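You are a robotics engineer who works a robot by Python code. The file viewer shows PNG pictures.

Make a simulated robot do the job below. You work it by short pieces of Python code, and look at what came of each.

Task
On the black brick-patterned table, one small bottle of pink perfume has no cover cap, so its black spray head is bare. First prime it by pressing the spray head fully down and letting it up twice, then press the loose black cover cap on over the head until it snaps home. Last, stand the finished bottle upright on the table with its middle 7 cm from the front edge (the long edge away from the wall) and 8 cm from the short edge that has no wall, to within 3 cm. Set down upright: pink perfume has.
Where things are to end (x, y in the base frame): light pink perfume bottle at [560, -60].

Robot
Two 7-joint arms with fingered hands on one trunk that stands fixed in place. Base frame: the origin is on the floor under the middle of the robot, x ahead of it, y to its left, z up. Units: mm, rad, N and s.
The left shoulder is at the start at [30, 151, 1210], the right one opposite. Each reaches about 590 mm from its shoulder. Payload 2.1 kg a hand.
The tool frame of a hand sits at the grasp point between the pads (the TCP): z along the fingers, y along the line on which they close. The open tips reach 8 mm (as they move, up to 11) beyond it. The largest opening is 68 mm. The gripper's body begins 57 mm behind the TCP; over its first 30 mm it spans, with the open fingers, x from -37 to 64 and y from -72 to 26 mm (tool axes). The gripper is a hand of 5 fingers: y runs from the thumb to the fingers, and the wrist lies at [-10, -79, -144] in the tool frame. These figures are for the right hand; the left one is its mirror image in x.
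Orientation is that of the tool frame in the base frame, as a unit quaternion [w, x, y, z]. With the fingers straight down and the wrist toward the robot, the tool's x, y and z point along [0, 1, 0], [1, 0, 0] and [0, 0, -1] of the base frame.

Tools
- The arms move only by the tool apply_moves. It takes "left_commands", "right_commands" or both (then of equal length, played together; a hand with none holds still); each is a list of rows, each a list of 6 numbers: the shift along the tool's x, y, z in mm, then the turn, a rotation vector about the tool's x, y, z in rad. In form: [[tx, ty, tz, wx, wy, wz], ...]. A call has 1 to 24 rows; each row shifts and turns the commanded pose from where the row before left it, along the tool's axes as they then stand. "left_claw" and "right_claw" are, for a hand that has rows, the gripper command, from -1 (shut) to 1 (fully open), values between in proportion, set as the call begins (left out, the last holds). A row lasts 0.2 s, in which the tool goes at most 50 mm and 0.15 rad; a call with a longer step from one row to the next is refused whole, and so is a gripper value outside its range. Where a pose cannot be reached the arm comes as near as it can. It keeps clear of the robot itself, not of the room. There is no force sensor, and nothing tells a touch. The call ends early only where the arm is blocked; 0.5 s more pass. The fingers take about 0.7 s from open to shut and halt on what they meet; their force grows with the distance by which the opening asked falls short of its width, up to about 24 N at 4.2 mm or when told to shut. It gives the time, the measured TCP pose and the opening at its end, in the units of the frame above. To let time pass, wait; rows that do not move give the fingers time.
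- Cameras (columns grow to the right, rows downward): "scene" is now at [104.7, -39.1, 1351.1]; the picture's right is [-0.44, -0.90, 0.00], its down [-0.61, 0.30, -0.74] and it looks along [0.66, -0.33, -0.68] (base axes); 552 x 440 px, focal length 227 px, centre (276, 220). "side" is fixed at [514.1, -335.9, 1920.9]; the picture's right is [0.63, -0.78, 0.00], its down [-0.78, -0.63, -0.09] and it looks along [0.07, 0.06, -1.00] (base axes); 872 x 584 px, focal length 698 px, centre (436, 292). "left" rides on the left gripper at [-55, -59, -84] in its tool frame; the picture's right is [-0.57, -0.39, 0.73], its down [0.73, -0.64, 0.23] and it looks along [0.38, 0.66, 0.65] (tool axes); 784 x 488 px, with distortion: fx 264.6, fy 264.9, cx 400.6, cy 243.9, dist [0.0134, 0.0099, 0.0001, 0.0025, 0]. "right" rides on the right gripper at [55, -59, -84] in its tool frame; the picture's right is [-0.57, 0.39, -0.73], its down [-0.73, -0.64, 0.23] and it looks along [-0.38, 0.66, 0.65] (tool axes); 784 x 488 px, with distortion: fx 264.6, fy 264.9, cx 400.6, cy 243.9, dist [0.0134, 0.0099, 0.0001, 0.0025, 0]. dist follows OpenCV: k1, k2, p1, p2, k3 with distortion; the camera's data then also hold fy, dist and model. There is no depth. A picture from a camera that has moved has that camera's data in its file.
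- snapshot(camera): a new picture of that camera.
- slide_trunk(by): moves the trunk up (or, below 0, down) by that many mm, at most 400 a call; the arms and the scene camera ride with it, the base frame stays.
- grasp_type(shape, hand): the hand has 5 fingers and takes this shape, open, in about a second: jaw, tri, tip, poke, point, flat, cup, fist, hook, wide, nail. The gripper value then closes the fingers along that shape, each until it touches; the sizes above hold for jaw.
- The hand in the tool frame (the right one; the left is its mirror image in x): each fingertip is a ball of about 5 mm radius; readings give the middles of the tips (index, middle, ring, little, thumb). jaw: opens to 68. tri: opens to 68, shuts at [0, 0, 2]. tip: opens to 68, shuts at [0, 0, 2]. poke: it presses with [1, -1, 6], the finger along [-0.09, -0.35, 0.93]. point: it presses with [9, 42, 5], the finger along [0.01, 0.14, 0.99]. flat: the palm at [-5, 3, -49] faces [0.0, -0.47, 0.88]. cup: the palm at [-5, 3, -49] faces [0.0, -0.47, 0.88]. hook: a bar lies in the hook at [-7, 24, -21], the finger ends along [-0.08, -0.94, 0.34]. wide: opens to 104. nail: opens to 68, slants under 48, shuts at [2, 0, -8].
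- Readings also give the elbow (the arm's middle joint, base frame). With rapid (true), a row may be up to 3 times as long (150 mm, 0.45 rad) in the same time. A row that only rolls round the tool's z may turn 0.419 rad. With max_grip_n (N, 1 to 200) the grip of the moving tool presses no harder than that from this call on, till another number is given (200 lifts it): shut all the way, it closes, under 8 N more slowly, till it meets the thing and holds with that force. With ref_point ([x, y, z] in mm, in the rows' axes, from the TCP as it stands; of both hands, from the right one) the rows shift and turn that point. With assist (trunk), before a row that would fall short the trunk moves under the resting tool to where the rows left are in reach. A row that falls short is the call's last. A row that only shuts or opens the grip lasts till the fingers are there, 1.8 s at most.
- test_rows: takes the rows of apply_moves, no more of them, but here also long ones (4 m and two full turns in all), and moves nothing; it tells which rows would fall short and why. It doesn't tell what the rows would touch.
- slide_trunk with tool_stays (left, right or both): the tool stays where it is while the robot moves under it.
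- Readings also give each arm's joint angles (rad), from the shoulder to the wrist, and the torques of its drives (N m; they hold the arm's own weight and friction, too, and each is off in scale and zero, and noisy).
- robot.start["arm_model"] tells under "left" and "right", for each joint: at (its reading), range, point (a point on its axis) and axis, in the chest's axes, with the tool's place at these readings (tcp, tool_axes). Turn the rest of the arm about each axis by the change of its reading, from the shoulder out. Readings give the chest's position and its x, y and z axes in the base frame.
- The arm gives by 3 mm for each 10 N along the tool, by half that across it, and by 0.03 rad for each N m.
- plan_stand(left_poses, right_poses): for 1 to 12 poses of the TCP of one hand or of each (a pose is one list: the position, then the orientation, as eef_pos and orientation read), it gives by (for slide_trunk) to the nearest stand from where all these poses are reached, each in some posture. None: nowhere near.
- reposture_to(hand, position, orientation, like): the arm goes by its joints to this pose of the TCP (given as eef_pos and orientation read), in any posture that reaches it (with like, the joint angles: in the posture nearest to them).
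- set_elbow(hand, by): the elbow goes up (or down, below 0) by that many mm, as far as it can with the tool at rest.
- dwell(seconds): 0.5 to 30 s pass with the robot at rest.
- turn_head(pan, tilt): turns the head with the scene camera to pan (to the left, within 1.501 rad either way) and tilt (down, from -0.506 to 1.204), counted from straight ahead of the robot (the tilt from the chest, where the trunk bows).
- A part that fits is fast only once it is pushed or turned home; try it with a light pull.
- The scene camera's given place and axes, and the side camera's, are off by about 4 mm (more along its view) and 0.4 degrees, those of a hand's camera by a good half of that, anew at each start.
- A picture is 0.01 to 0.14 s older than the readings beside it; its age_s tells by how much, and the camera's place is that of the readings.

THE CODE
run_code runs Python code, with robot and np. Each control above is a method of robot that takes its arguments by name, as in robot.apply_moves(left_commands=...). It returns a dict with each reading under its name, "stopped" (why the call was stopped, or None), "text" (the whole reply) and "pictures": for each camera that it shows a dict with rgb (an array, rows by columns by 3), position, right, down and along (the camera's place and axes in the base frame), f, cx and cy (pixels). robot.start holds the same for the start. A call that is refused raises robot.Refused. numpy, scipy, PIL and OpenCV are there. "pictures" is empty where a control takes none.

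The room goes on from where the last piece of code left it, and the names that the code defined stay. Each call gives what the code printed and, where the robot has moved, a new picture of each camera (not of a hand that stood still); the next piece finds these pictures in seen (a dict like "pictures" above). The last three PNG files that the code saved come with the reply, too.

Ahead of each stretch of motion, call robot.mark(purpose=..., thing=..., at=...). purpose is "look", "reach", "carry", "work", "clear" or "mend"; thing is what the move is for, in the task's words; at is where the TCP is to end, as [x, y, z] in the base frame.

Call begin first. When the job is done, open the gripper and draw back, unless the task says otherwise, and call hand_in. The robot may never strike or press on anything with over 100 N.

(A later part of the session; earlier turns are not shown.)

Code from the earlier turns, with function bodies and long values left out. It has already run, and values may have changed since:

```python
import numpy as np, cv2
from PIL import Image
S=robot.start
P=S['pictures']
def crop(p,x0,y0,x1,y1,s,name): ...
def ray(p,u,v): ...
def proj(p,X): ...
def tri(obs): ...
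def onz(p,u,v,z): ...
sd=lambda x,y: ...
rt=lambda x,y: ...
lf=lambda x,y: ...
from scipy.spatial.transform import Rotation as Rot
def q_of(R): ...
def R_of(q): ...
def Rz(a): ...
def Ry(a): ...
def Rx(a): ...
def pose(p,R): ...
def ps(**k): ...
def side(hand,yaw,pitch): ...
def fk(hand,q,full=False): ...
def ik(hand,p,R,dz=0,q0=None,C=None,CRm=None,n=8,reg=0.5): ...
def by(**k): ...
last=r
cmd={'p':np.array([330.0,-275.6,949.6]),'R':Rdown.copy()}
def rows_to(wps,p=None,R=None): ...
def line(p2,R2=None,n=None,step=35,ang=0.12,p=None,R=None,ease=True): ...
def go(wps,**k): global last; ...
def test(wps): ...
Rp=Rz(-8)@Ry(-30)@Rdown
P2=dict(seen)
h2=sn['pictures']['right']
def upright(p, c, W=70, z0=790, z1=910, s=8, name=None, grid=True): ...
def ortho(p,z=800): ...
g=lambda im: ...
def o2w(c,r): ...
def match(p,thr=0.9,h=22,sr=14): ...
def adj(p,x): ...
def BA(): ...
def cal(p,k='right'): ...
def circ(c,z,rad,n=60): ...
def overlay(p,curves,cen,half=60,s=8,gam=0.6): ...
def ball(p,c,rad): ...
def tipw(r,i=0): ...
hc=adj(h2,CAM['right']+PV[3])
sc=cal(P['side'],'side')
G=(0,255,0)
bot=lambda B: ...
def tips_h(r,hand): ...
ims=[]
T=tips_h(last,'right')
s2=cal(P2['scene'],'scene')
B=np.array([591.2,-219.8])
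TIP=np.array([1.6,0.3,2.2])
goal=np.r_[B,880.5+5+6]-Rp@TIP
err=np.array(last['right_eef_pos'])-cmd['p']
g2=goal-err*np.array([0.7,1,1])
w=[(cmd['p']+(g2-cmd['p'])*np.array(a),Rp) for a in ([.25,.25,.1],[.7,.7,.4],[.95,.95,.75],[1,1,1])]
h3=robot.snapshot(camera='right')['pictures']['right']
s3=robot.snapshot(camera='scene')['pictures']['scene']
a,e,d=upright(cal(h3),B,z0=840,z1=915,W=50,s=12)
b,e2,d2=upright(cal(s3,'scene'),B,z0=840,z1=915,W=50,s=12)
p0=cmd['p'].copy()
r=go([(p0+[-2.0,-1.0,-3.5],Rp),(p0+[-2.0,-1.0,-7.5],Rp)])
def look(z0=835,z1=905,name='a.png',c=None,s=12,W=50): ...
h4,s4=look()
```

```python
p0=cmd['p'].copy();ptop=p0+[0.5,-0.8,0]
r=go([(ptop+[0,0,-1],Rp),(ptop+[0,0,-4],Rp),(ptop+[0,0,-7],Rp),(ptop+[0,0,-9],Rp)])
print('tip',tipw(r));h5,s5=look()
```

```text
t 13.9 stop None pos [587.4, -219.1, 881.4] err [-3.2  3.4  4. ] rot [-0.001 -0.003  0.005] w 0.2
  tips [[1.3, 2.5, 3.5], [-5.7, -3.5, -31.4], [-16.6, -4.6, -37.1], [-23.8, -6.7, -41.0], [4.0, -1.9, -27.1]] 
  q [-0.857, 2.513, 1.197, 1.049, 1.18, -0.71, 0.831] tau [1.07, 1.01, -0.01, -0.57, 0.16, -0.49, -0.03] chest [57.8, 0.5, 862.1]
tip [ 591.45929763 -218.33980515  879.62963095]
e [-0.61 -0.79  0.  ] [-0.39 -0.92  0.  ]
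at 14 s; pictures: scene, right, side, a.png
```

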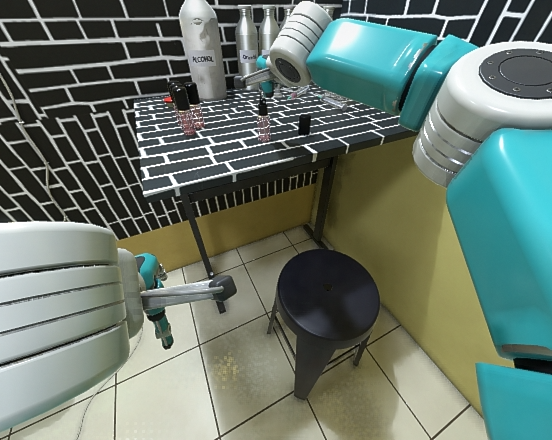

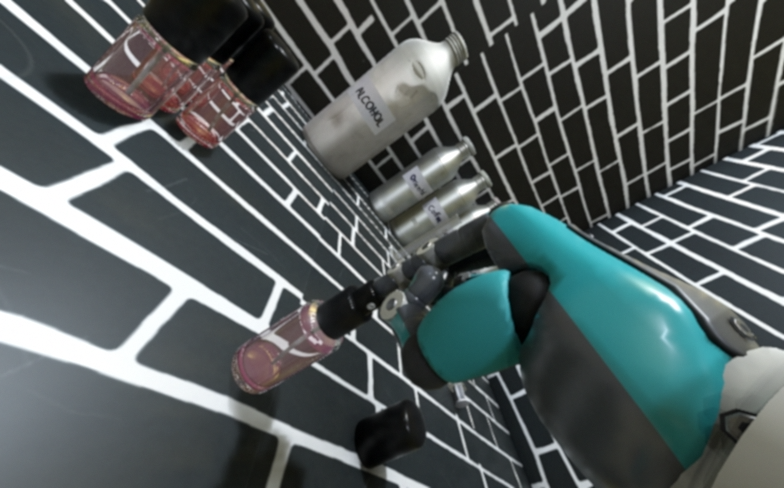

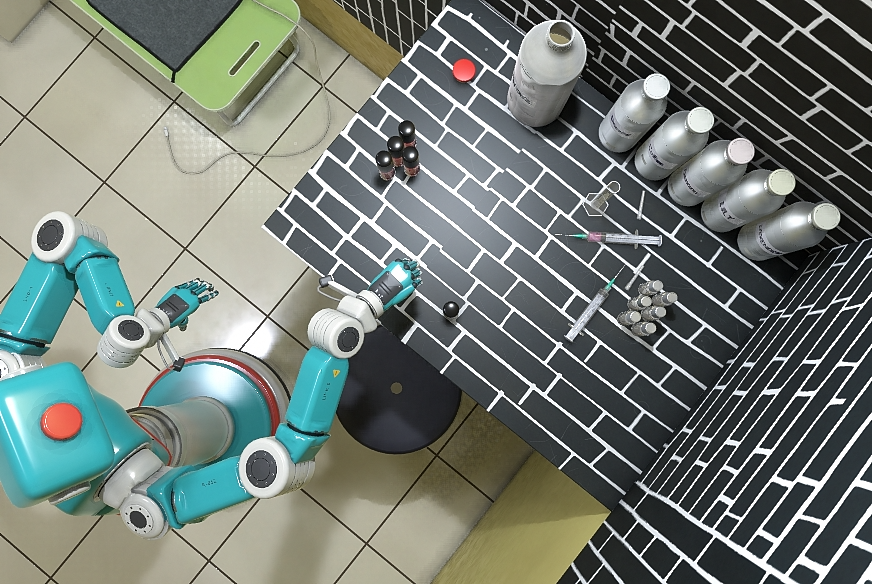

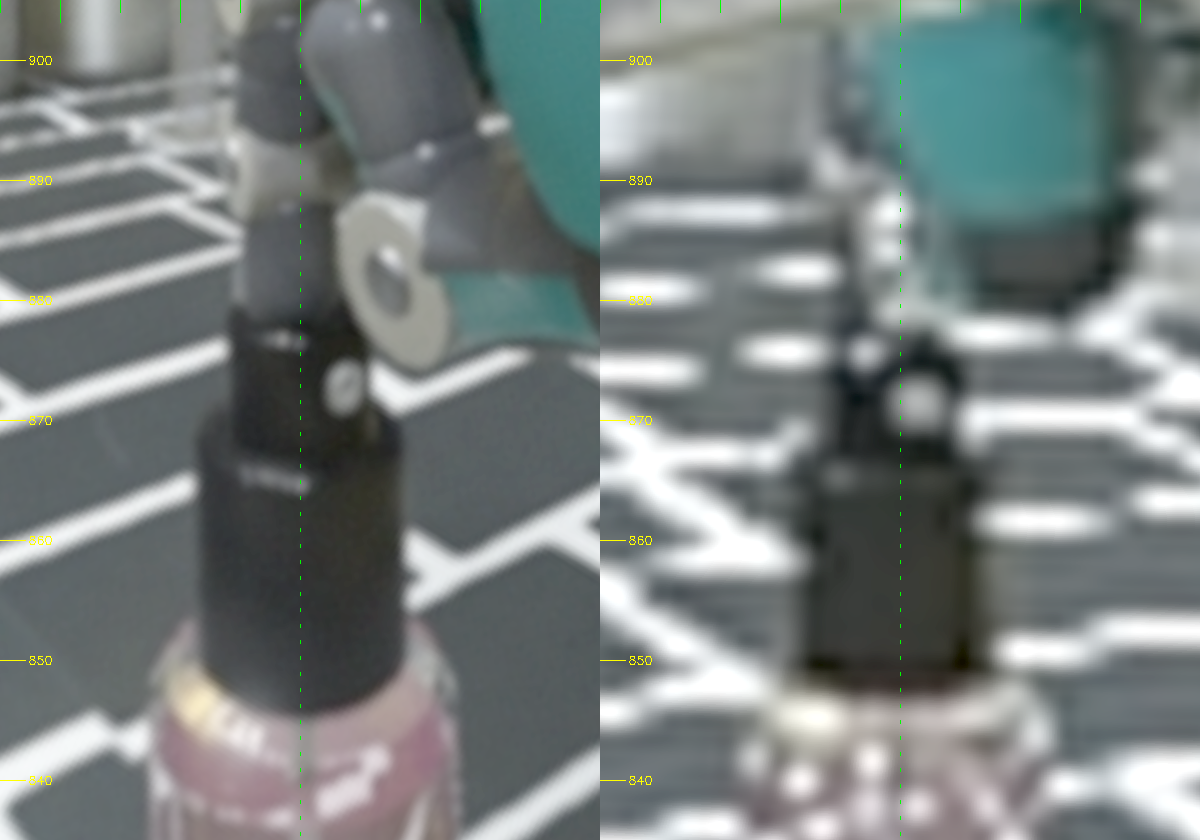

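```python
r=go([(ptop+[0,-0.4,-11],Rp),(ptop+[0,-0.8,-13],Rp)])
print('tip',tipw(r));h6,s6=look(z0=785,z1=900,s=9,W=60)
```

```text
t 14.6 stop None pos [587.1, -220.5, 878.1] err [-3.5  2.8  4.7] rot [-0.001 -0.005  0.005] w 0.2
  tips [[1.3, 2.5, 3.5], [-5.7, -3.5, -31.4], [-16.6, -4.6, -37.1], [-23.8, -6.7, -41.0], [4.0, -1.9, -27.1]] 
  q [-0.86, 2.505, 1.194, 1.061, 1.164, -0.703, 0.848] tau [-0.87, 0.55, -0.95, -0.25, 0.47, -0.91, -0.13] chest [57.8, -1.0, 863.5]
tip [ 591.16406828 -219.73992683  876.34055754]
e [-0.61 -0.79  0.  ] [-0.39 -0.92  0.  ]
at 15 s; pictures: scene, side, a.png
```

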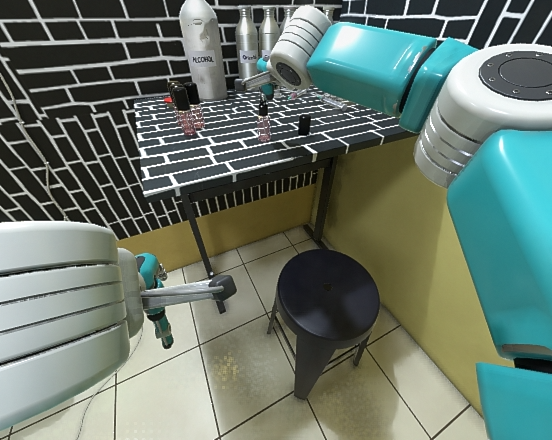

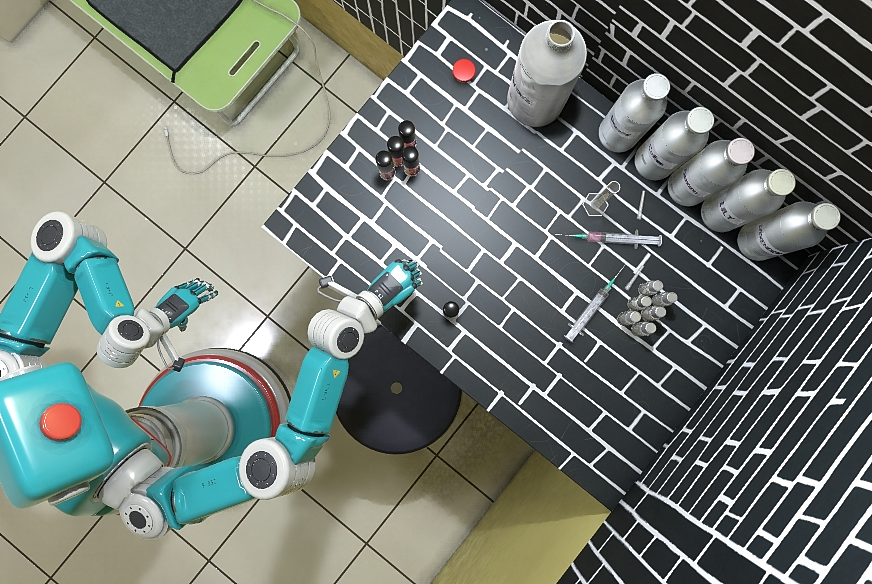

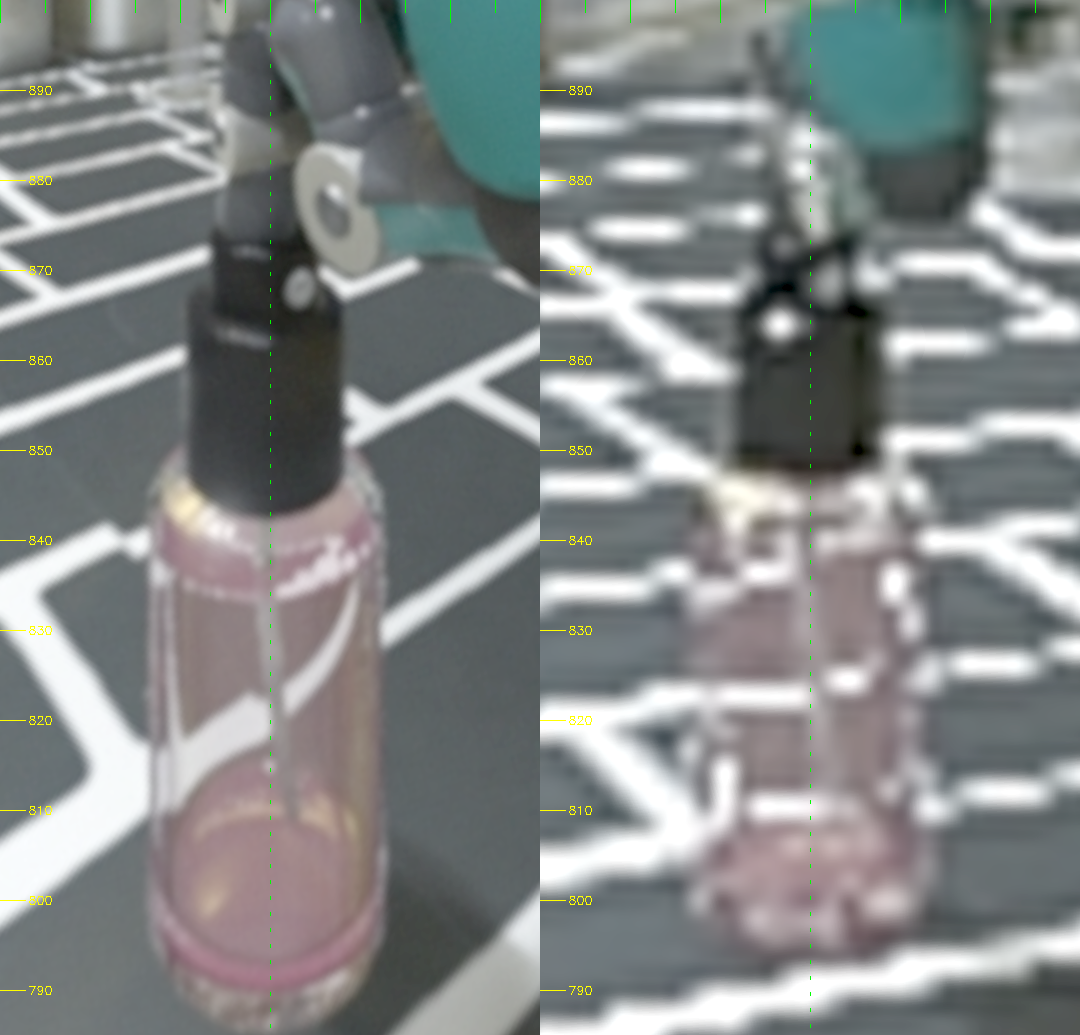

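```python
r=go([(ptop+[0,-1.0,-14.5],Rp),(ptop+[0,-1.2,-16],Rp)])
print('tip',tipw(r));h7,s7=look(z0=785,z1=900,s=9,W=60)
def strip(hs,name,z0=838,z1=888,W=26,s=14):
    Image.fromarray(np.hstack([upright(cal(h),B,z0=z0,z1=z1,W=W,s=s)[0] for h in hs])).save(name)
strip([h4,h5,h6,h7],'b.png')
```

```text
t 15.2 stop None pos [586.5, -221.2, 877.6] err [-4.1  2.5  7.2] rot [-0.001 -0.011  0.003] w 0.2
  tips [[1.3, 2.5, 3.5], [-5.7, -3.5, -31.4], [-16.6, -4.6, -37.1], [-23.8, -6.7, -41.0], [4.0, -1.9, -27.1]] 
  q [-0.862, 2.501, 1.192, 1.07, 1.155, -0.702, 0.86] tau [-3.17, 0.36, -2.39, 0.36, 0.76, -1.44, -0.15] chest [57.8, 0.5, 862.9]
tip [ 590.57530014 -220.44547774  875.86430852]
e [-0.61 -0.79  0.  ] [-0.39 -0.92  0.  ]
at 15 s; pictures: scene, side, a.png, b.png
```

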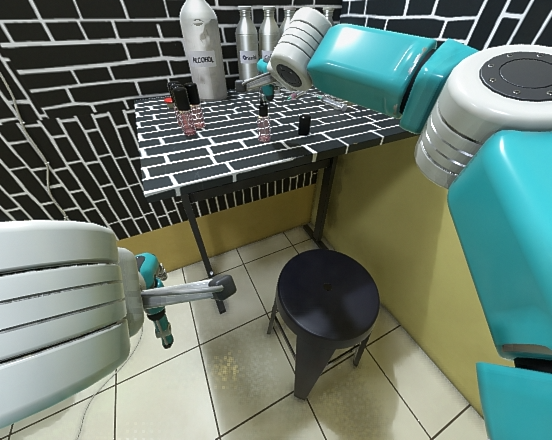

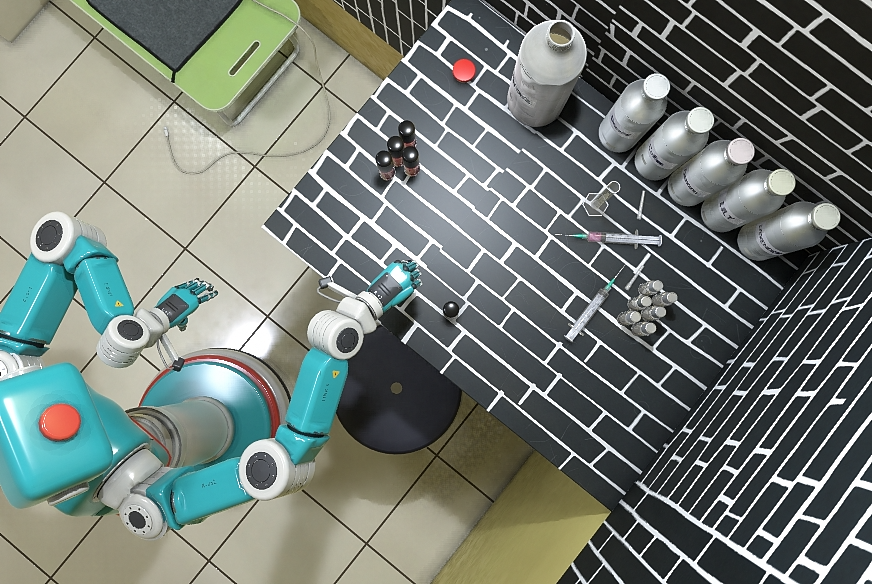

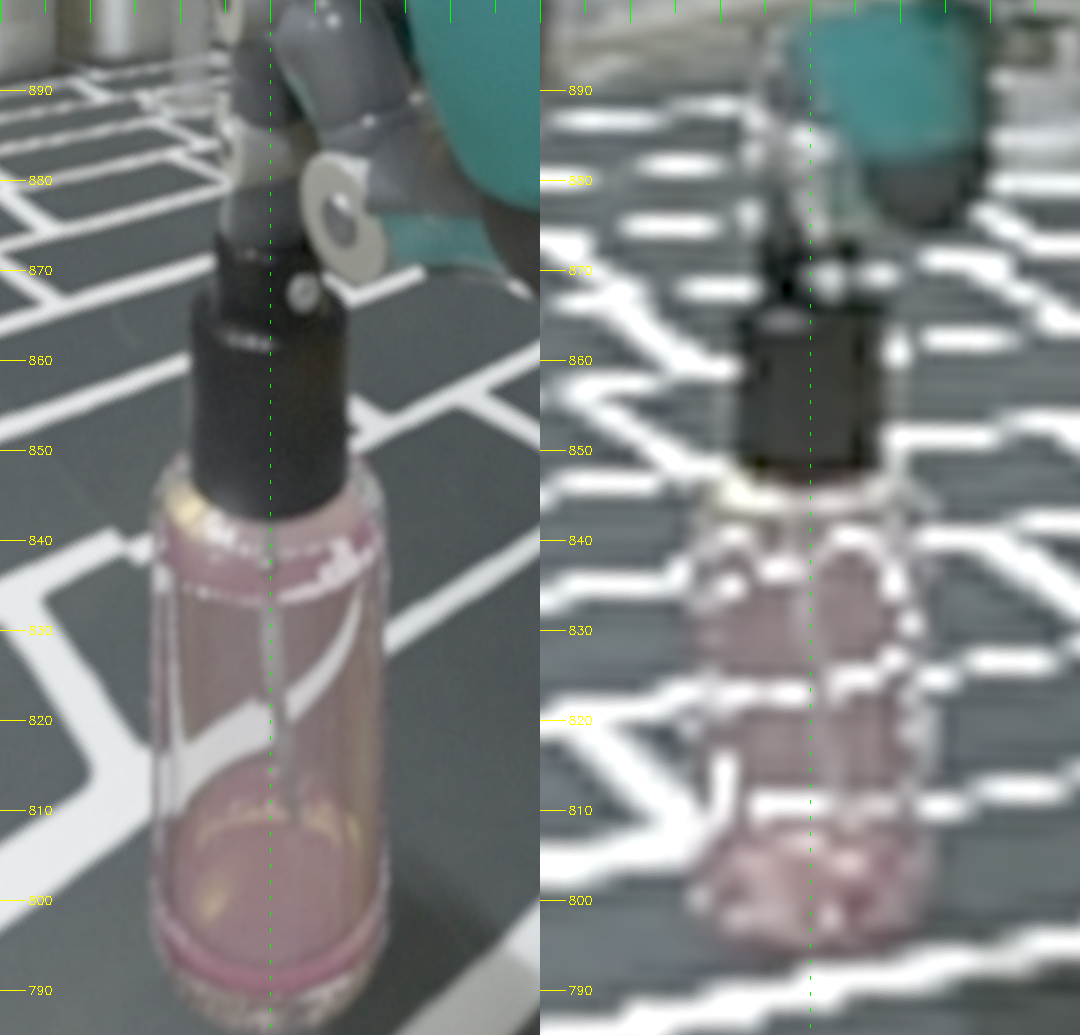

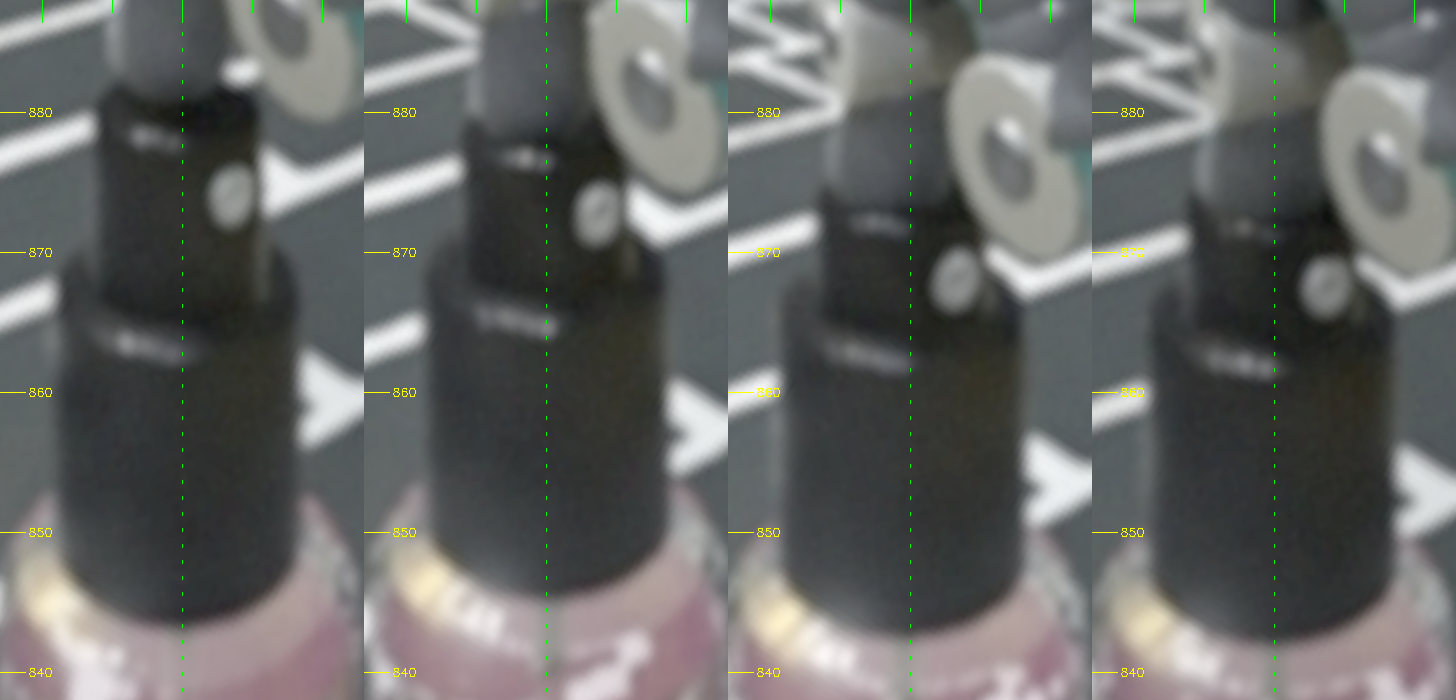

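```python
r=go([(ptop+[0,-0.8,-12],Rp),(ptop+[0,-0.3,-6],Rp),(ptop+[0,0,-1],Rp),(ptop+[0,0,1],Rp)])
h8=robot.snapshot(camera='right')['pictures']['right']
print('tip',tipw(r))
t=tipw(r)
if np.linalg.norm(t[:2]-B)<3.0:
    r=go([(ptop+[0,0,-2],Rp),(ptop+[0,0,-6],Rp),(ptop+[0,-0.3,-10],Rp),(ptop+[0,-0.8,-13.5],Rp),(ptop+[0,-1.1,-15.5],Rp)])
    h9=robot.snapshot(camera='right')['pictures']['right'];print('tip',tipw(r))
    strip([h4,h7,h8,h9],'b.png')
else: strip([h4,h7,h8],'b.png')
```

```text
t 16.5 stop None pos [587.9, -221.8, 888.0] err [-2.7  0.7  0.6] rot [-0.002  0.003 -0.   ] w 0.2
  tips [[2.7, -6.8, -1.2], [-5.7, -3.5, -31.4], [-16.6, -4.6, -37.1], [-23.8, -6.7, -41.0], [4.0, -1.9, -27.1]] 
  q [-0.841, 2.524, 1.203, 1.021, 1.22, -0.724, 0.787] tau [5.52, 0.37, 2.08, -0.81, -0.31, 0.18, 0.07] chest [61.2, -0.3, 861.6]
tip [ 581.84308965 -218.22663223  885.65162187]
at 17 s; pictures: scene, right, side, b.png
```

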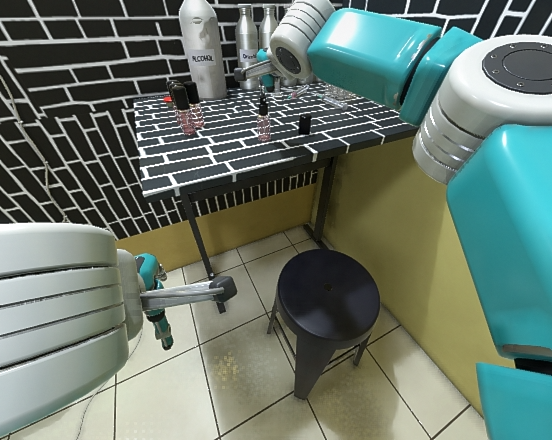

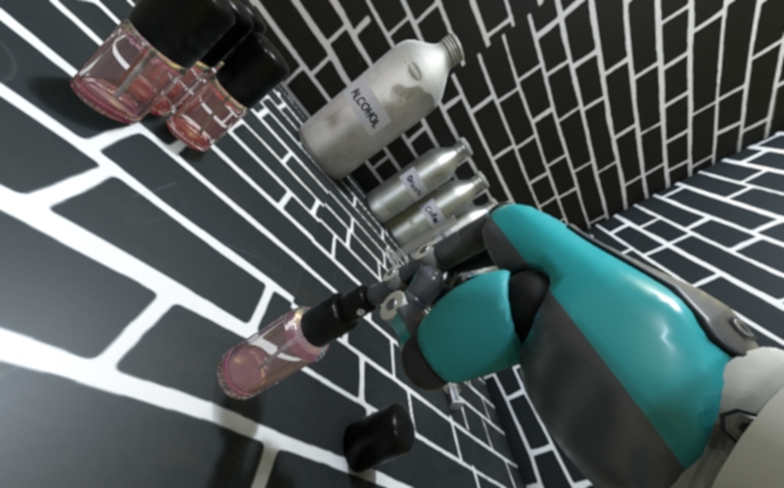

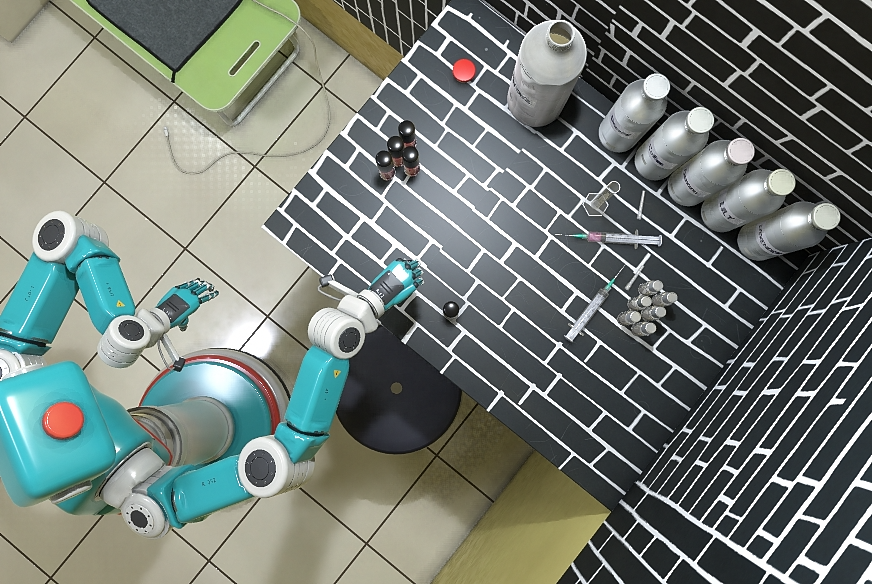

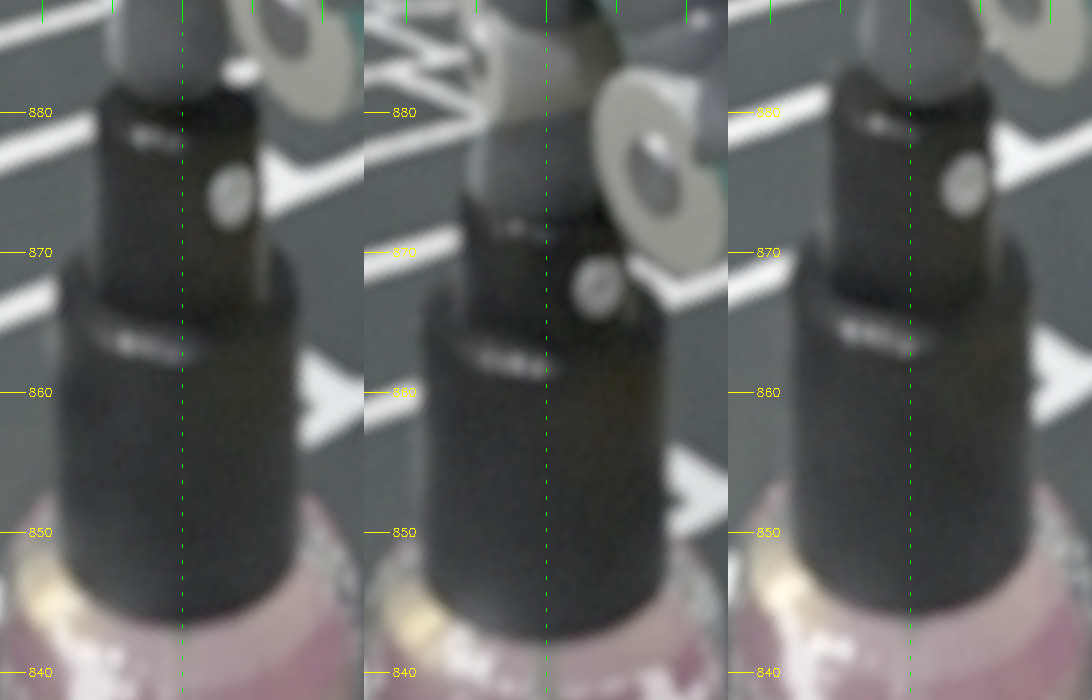

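```python
hn=robot.snapshot(camera='right');print({k:v for k,v in hn.items() if k!='pictures'});hn=hn['pictures']['right']
def raw(h,x0=345,y0=225,x1=465,y1=335,s=5):
    im=np.array(Image.fromarray(h['rgb']).crop((x0,y0,x1,y1)).resize(((x1-x0)*s,(y1-y0)*s),Image.BICUBIC));im=(255*(im/255.)**0.6).astype(np.uint8).copy()
    for x in range(0,im.shape[1],50):
        for y in range(0,im.shape[0],50): cv2.circle(im,(x,y),1,(255,255,0),-1)
    return im
Image.fromarray(np.vstack([np.hstack([raw(h2),raw(h4)]),np.hstack([raw(h7),raw(hn)])])).save('a.png')
```

```text
{'stopped': None, 'text': 'taken', 'taken': ''}
at 17 s; pictures: a.png
```

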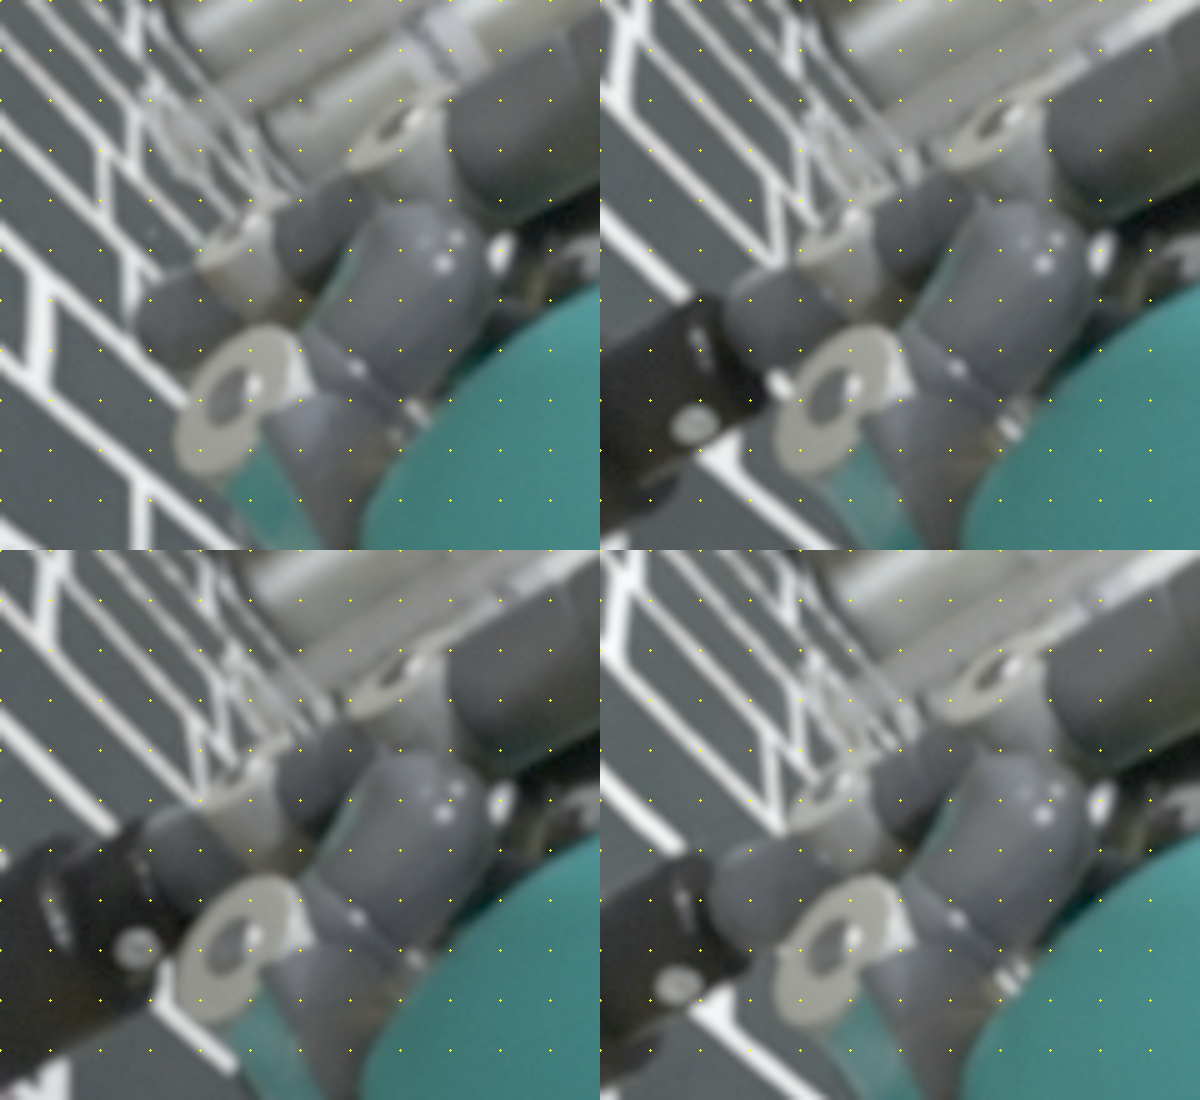

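```python
r=robot.dwell(seconds=1.0);last=r;print(r['right_eef_pos'],r['right_fingertips'],r['right_width'],tipw(r))
hn2=robot.snapshot(camera='right')['pictures']['right']
Image.fromarray(np.vstack([np.hstack([raw(h4),raw(h8)]),np.hstack([raw(hn),raw(hn2)])])).save('a.png')
```

```text
[587.9, -221.7, 888.1] [[1.3, 0.2, 1.8], [-5.7, -3.5, -31.4], [-16.6, -4.6, -37.1], [-23.8, -6.7, -41.0], [4.0, -1.9, -27.1]] 0.2 [ 589.13924809 -220.56499021  886.63507102]
at 18 s; pictures: scene, side, a.png
```

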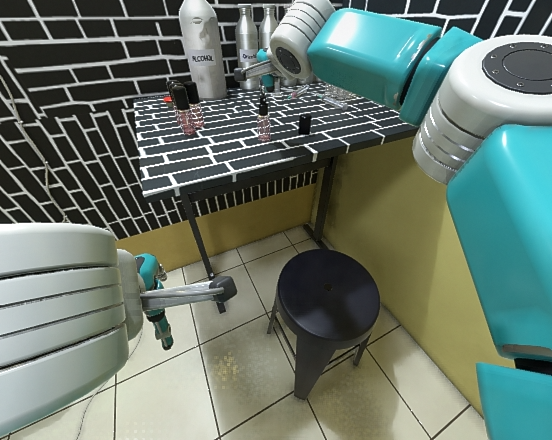

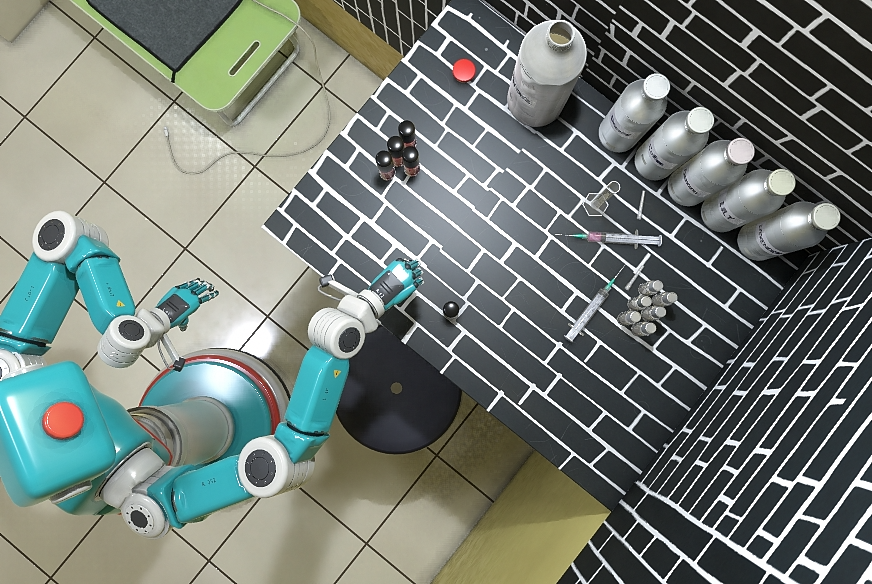

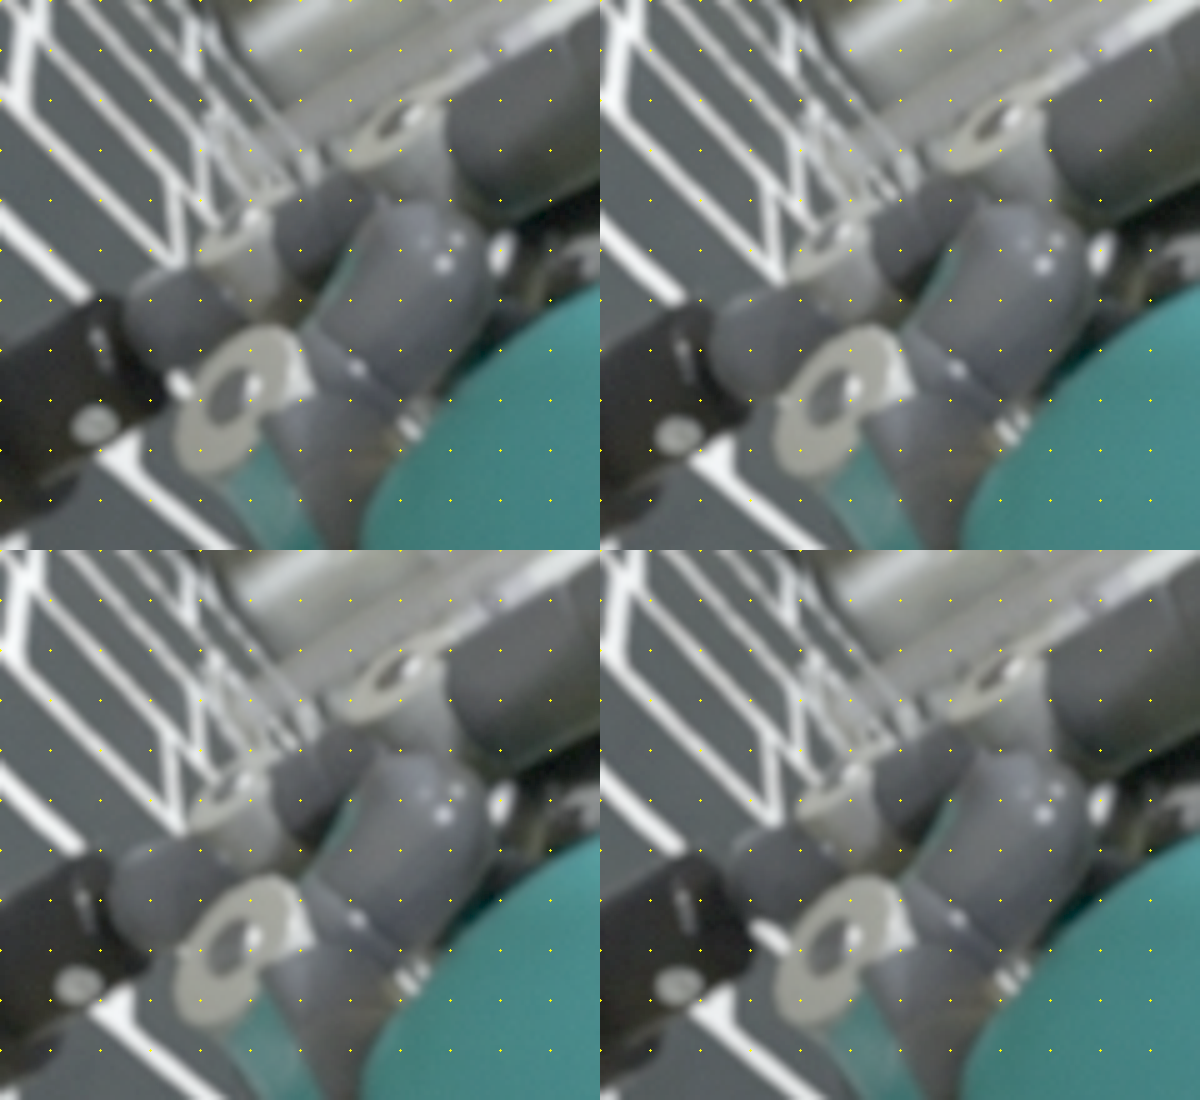

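```python
r=go([(ptop+[0.2,0,-2],Rp),(ptop+[0.3,0,-6],Rp),(ptop+[0.3,-0.3,-10],Rp),(ptop+[0.3,-0.8,-13.5],Rp),(ptop+[0.3,-1.1,-15.5],Rp)])
h9=robot.snapshot(camera='right')['pictures']['right'];print('tip',tipw(r))
strip([h4,h7,hn2,h9],'b.png')
```

```text
t 19.1 stop None pos [584.9, -222.1, 876.7] err [-6.   1.5  5.8] rot [ 0.001 -0.007  0.002] w 0.2
  tips [[1.0, 5.7, 4.3], [-5.7, -3.5, -31.4], [-16.6, -4.6, -37.1], [-23.8, -6.7, -41.0], [4.0, -1.9, -27.1]] 
  q [-0.859, 2.503, 1.183, 1.066, 1.162, -0.696, 0.857] tau [-2.3, 0.61, -1.82, 0.04, 0.52, -1.23, -0.1] chest [56.9, -1.0, 863.2]
tip [ 592.06246245 -222.07800491  875.87619914]
at 19 s; pictures: scene, right, side, b.png
```

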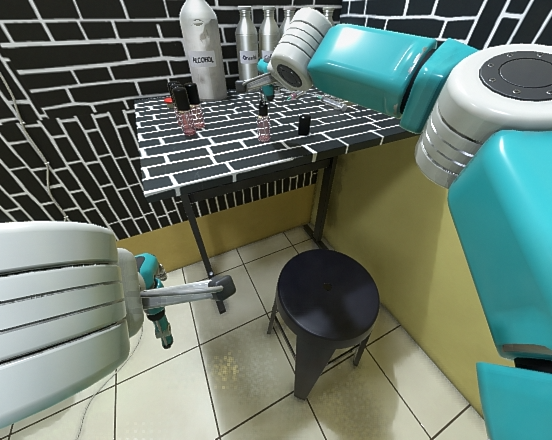

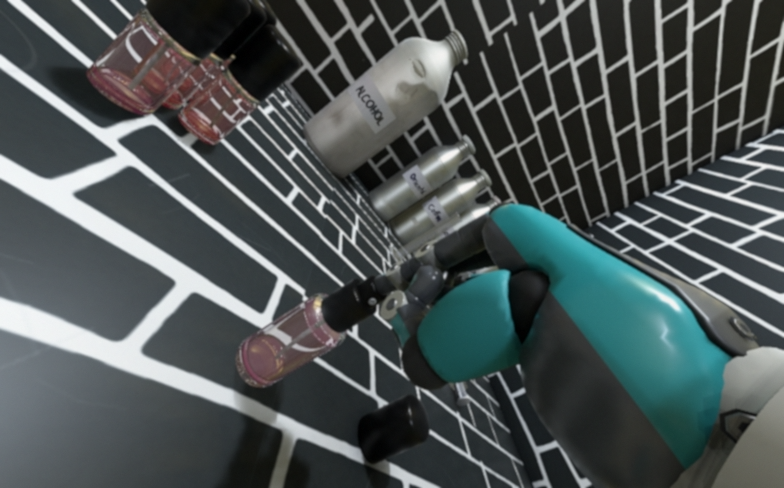

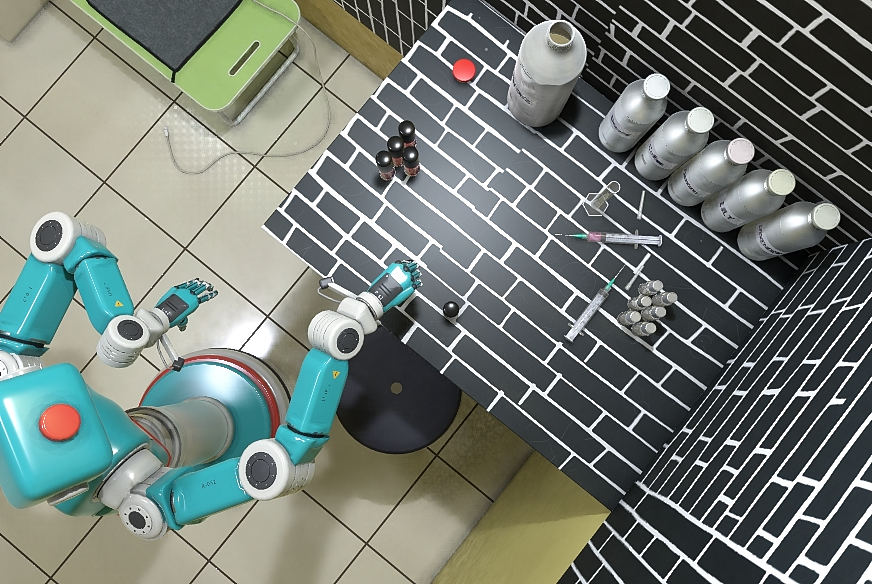

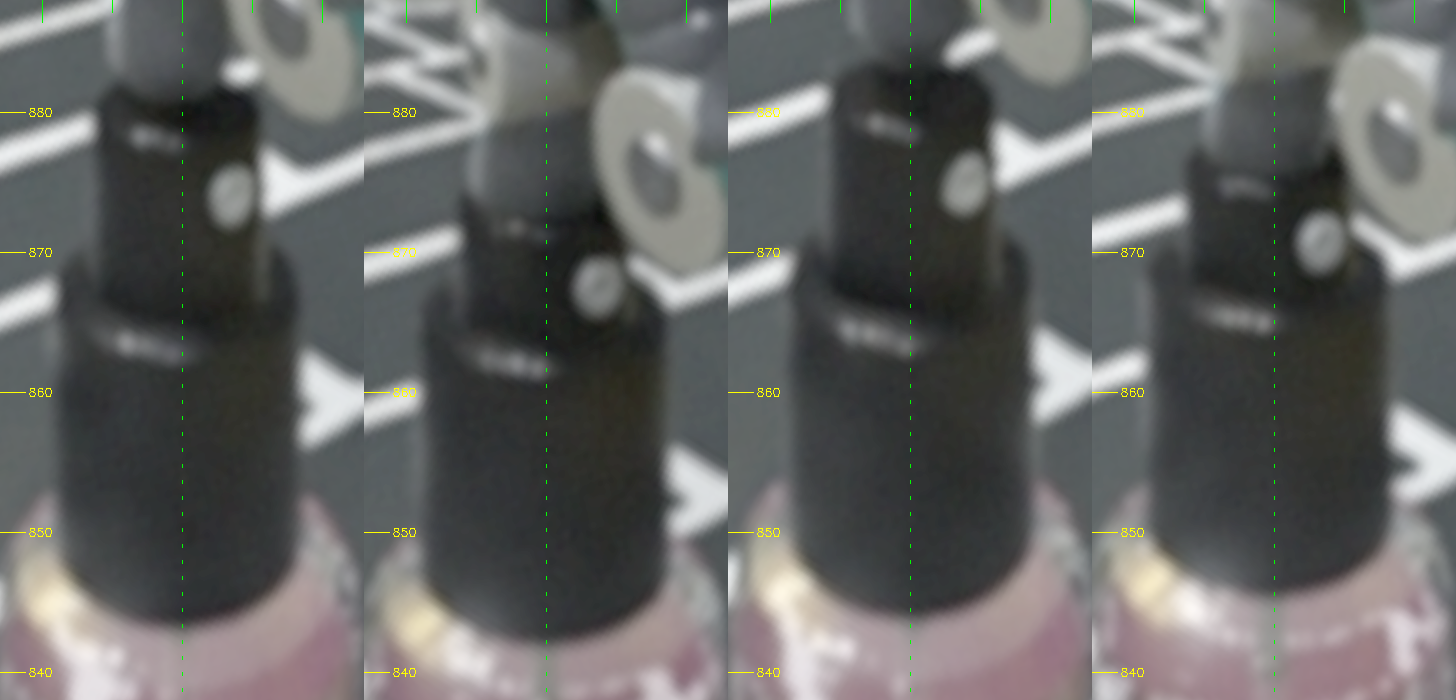

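```python
K=np.array([582.0,-309.3])
def chest(r): return np.array(r['chest position']),np.array(r['chest axes']).T
up=[(ptop+[0,-0.8,-12],Rp),(ptop+[0,-0.3,-6],Rp),(ptop+[0,0,0],Rp),(ptop+[0,0,12],Rp),(ptop+[-6,-4,30],Rp)]
for yaw,pitch in ((0,28),(12,28),(22,28)):
    Rg=side('right',yaw,pitch)
    pg=np.r_[K,827.5];pre=pg-Rg[:,2]*55
    w=line(pre,Rg,p=up[-1][0],R=Rp,ang=0.14)
    w2=line(pg,Rg,p=pre,R=Rg,n=1)+line(pg+[0,0,90],Rg,p=pg,R=Rg,n=1)+line(np.r_[B,917],Rg,p=pg+[0,0,90],R=Rg,n=1)+line(np.r_[B,865],Rg,p=np.r_[B,917],R=Rg,n=1)+line([560,-60,880],Rg,p=np.r_[B,865],R=Rg,n=1)
    print(yaw,pitch,len(w),np.linalg.norm(Rot.from_matrix(Rp.T@Rg).as_rotvec()));test(up[-1:]+w+w2)
    C,CRm=chest(last);q=np.array(last['right_joint angles'])
    for p_,R_ in w+w2:
        e,q=ik('right',p_,R_,q0=q,C=C,CRm=CRm,n=1,reg=3)
    e,q=ik('right',pg,Rg,q0=q,C=C,CRm=CRm,n=1,reg=3);print(e,q.round(2),(C+CRm@fk('right',q,True)[2][3]).round())
```

```text
0 28 13 1.5559873066749144
right hand would fall short: row 17, 18, 19 (row 17: joint 2 at its end (1 is at the shoulder); short by 64.0 mm and 0.0 rad; another posture of the arm reaches the last pose; with assist the robot looks for a place from which the rows are in reach)
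right fingertips at the last pose, as now bent (base frame): [[561.0, -63.0, 879.0], [527.0, -56.0, 889.0], [517.0, -54.0, 882.0], [510.0, -53.0, 878.0], [535.0, -57.0, 896.0]]
0.10475626271469728 [-1.14  2.43  1.34  1.07  0.6  -1.08  2.65] [ 252. -274.  887.]
12 28 12 1.4312484344058412
right hand would fall short: row 16, 18 (row 16: joint 2 at its end (1 is at the shoulder); short by 11.0 mm and 0.0 rad; another posture of the arm reaches the last pose; with assist the robot looks for a place from which the rows are in reach)
right fingertips at the last pose, as now bent (base frame): [[561.0, -63.0, 879.0], [527.0, -63.0, 889.0], [517.0, -63.0, 882.0], [510.0, -63.0, 878.0], [536.0, -62.0, 896.0]]
0.10293627072251561 [-1.14  2.32  1.36  1.14  0.65 -0.86  2.49] [ 236. -294.  885.]
22 28 11 1.3404392805641767
right hand would fall short: row 17 (row 17: joint 1, 2 at its end (1 is at the shoulder); short by 89.0 mm and 0.0 rad; another posture of the arm reaches the last pose; with assist the robot looks for a place from which the rows are in reach)
right fingertips at the last pose, as now bent (base frame): [[562.0, -62.0, 880.0], [529.0, -68.0, 889.0], [518.0, -70.0, 882.0], [511.0, -71.0, 878.0], [537.0, -65.0, 896.0]]
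0.14996333651323449 [-1.14  2.26  1.37  1.11  0.8  -0.65  2.28] [ 228. -303.  884.]
at 19 s; pictures: scene, side
```

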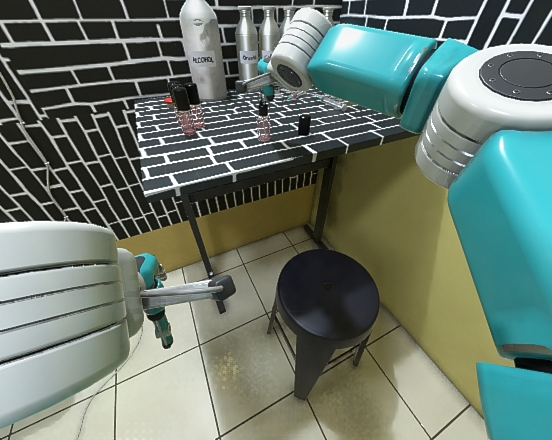

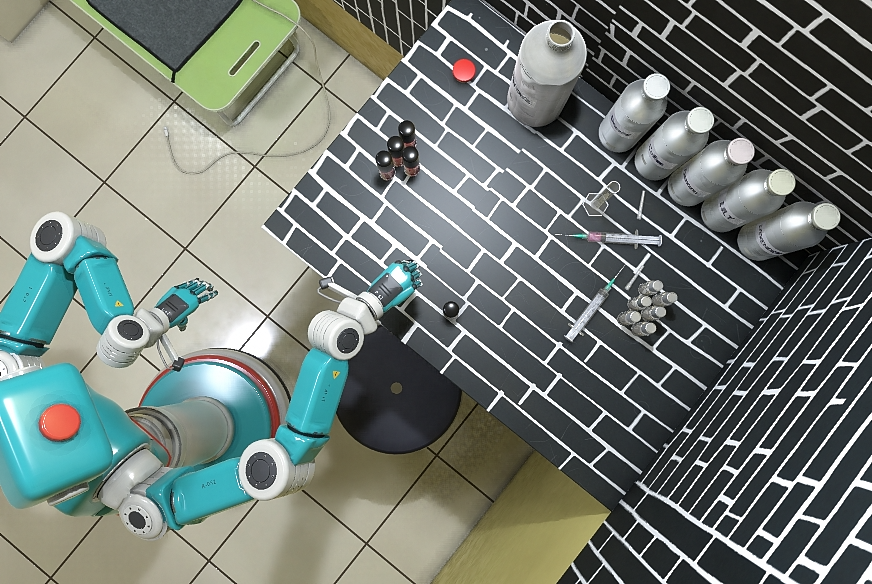

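```python
C,CRm=chest(last)
def wfk(q):
    t,R_,pts=fk('right',q,True);return C+CRm@t,CRm@R_,[C+CRm@p for p in pts]
qn=np.array(last['right_joint angles'])
Rg=side('right',12,28);pg=np.r_[K,827.5]
for q0 in ([1.2,0.5,-0.5,1.2,0.5,0,0.5],[1.0,0.8,-0.9,1.2,1.5,-0.5,1.0],[1.2,0.3,0,1.2,0,0,1.5],[1.3,0.6,-1.0,1.2,1.0,-0.8,1.5],[1.3,0.6,-1.0,1.2,-1.0,0.8,-1.5]):
    e,q=ik('right',pg,Rg,q0=q0,C=C,CRm=CRm,n=1,reg=3);print(round(e,1),q.round(2),wfk(q)[2][3].round())
def swing(qa,qb):
    T=np.array([wfk(qa+(qb-qa)*s)[0] for s in np.linspace(0,1,21)]);a,b=T[0],T[-1]
    s=np.clip((T-a)@(b-a)/((b-a)@(b-a)),0,1);dev=np.linalg.norm(T-(a+s[:,None]*(b-a)),axis=1)
    return T,dev.max()
for ps_,pe in (([570,-235,930],[500,-325,880]),([480,-280,940],[480,-330,890]),([420,-320,930],[450,-340,890]),([380,-330,930],[480,-330,880]),([350,-330,930],[500,-325,875])):
    q=qn.copy()
    for p_,R_ in line(ps_,Rp,p=cmd['p'],R=Rp,n=6): e,q=ik('right',p_,R_,q0=q,C=C,CRm=CRm,n=1,reg=3)
    for q0 in ([0.9,0.8,-0.7,1.5,1.2,-0.6,1.3],[0.3,0.9,0,1.6,1.0,-0.5,1.5]):
        e2,qb=ik('right',pe,Rg,q0=q0,C=C,CRm=CRm,n=1,reg=3)
        T,dv=swing(q,qb);print(ps_,pe,q.round(2),qb.round(2),'dev',round(dv),'mid',T[10].round(),'zmin',T[:,2].min().round())
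```

```text
0.1 [ 1.32  0.38 -0.07  1.13 -0.09 -1.08  1.6 ] [ 263. -230.  785.]
0.2 [ 1.5   0.72 -0.78  1.13  0.29 -1.04  2.05] [ 245. -280.  821.]
0.1 [ 1.32  0.32  0.04  1.13 -0.16 -1.07  1.52] [ 266. -220.  783.]
0.1 [ 1.53  0.74 -0.87  1.13  0.33 -1.03  2.09] [ 244. -283.  827.]
0.2 [ 1.68  0.8  -1.17  1.13 -2.69  0.98 -0.91] [ 240. -291.  846.]
[570, -235, 930] [500, -325, 880] [-0.77  2.51  1.25  0.95  1.35 -0.79  0.61] [ 1.34  0.99 -0.51  1.68  0.45 -1.38  1.98] dev 246 mid [ 370. -529.  921.] zmin 834.0
[570, -235, 930] [500, -325, 880] [-0.77  2.51  1.25  0.95  1.35 -0.79  0.61] [ 1.23  0.82 -0.24  1.68  0.31 -1.45  1.8 ] dev 255 mid [ 363. -537.  910.] zmin 823.0
[480, -280, 940] [480, -330, 890] [-0.52  2.06  1.22  1.54  1.25 -0.97  0.69] [ 1.32  1.07 -0.47  1.76  0.51 -1.42  1.99] dev 144 mid [ 396. -447.  895.] zmin 861.0
[480, -280, 940] [480, -330, 890] [-0.52  2.06  1.22  1.54  1.25 -0.97  0.69] [ 1.21  0.9  -0.21  1.77  0.38 -1.51  1.81] dev 159 mid [ 387. -460.  890.] zmin 853.0
[420, -320, 930] [450, -340, 890] [-0.42  1.75  1.27  1.78  1.26 -1.1   0.56] [ 1.19  1.24 -0.38  1.9   0.62 -1.4   2.06] dev 72 mid [ 399. -392.  890.] zmin 877.0
[420, -320, 930] [450, -340, 890] [-0.42  1.75  1.27  1.78  1.26 -1.1   0.56] [ 1.08  1.06 -0.13  1.9   0.51 -1.51  1.89] dev 91 mid [ 389. -408.  885.] zmin 869.0
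[380, -330, 930] [480, -330, 880] [-0.36  1.59  1.34  1.91  1.29 -1.23  0.49] [ 1.26  1.08 -0.45  1.78  0.5  -1.4   2.01] dev 79 mid [ 398. -395.  870.] zmin 857.0
[380, -330, 930] [480, -330, 880] [-0.36  1.59  1.34  1.91  1.29 -1.23  0.49] [ 1.16  0.9  -0.2   1.78  0.38 -1.48  1.83] dev 100 mid [ 386. -413.  864.] zmin 849.0
[350, -330, 930] [500, -325, 875] [-0.32  1.5   1.42  2.01  1.32 -1.34  0.47] [ 1.31  0.99 -0.5   1.68  0.44 -1.37  1.99] dev 81 mid [ 398. -393.  862.] zmin 849.0
[350, -330, 930] [500, -325, 875] [-0.32  1.5   1.42  2.01  1.32 -1.34  0.47] [ 1.21  0.82 -0.23  1.68  0.31 -1.44  1.8 ] dev 103 mid [ 385. -413.  856.] zmin 840.0
at 19 s; pictures: none, as the robot has not moved
```

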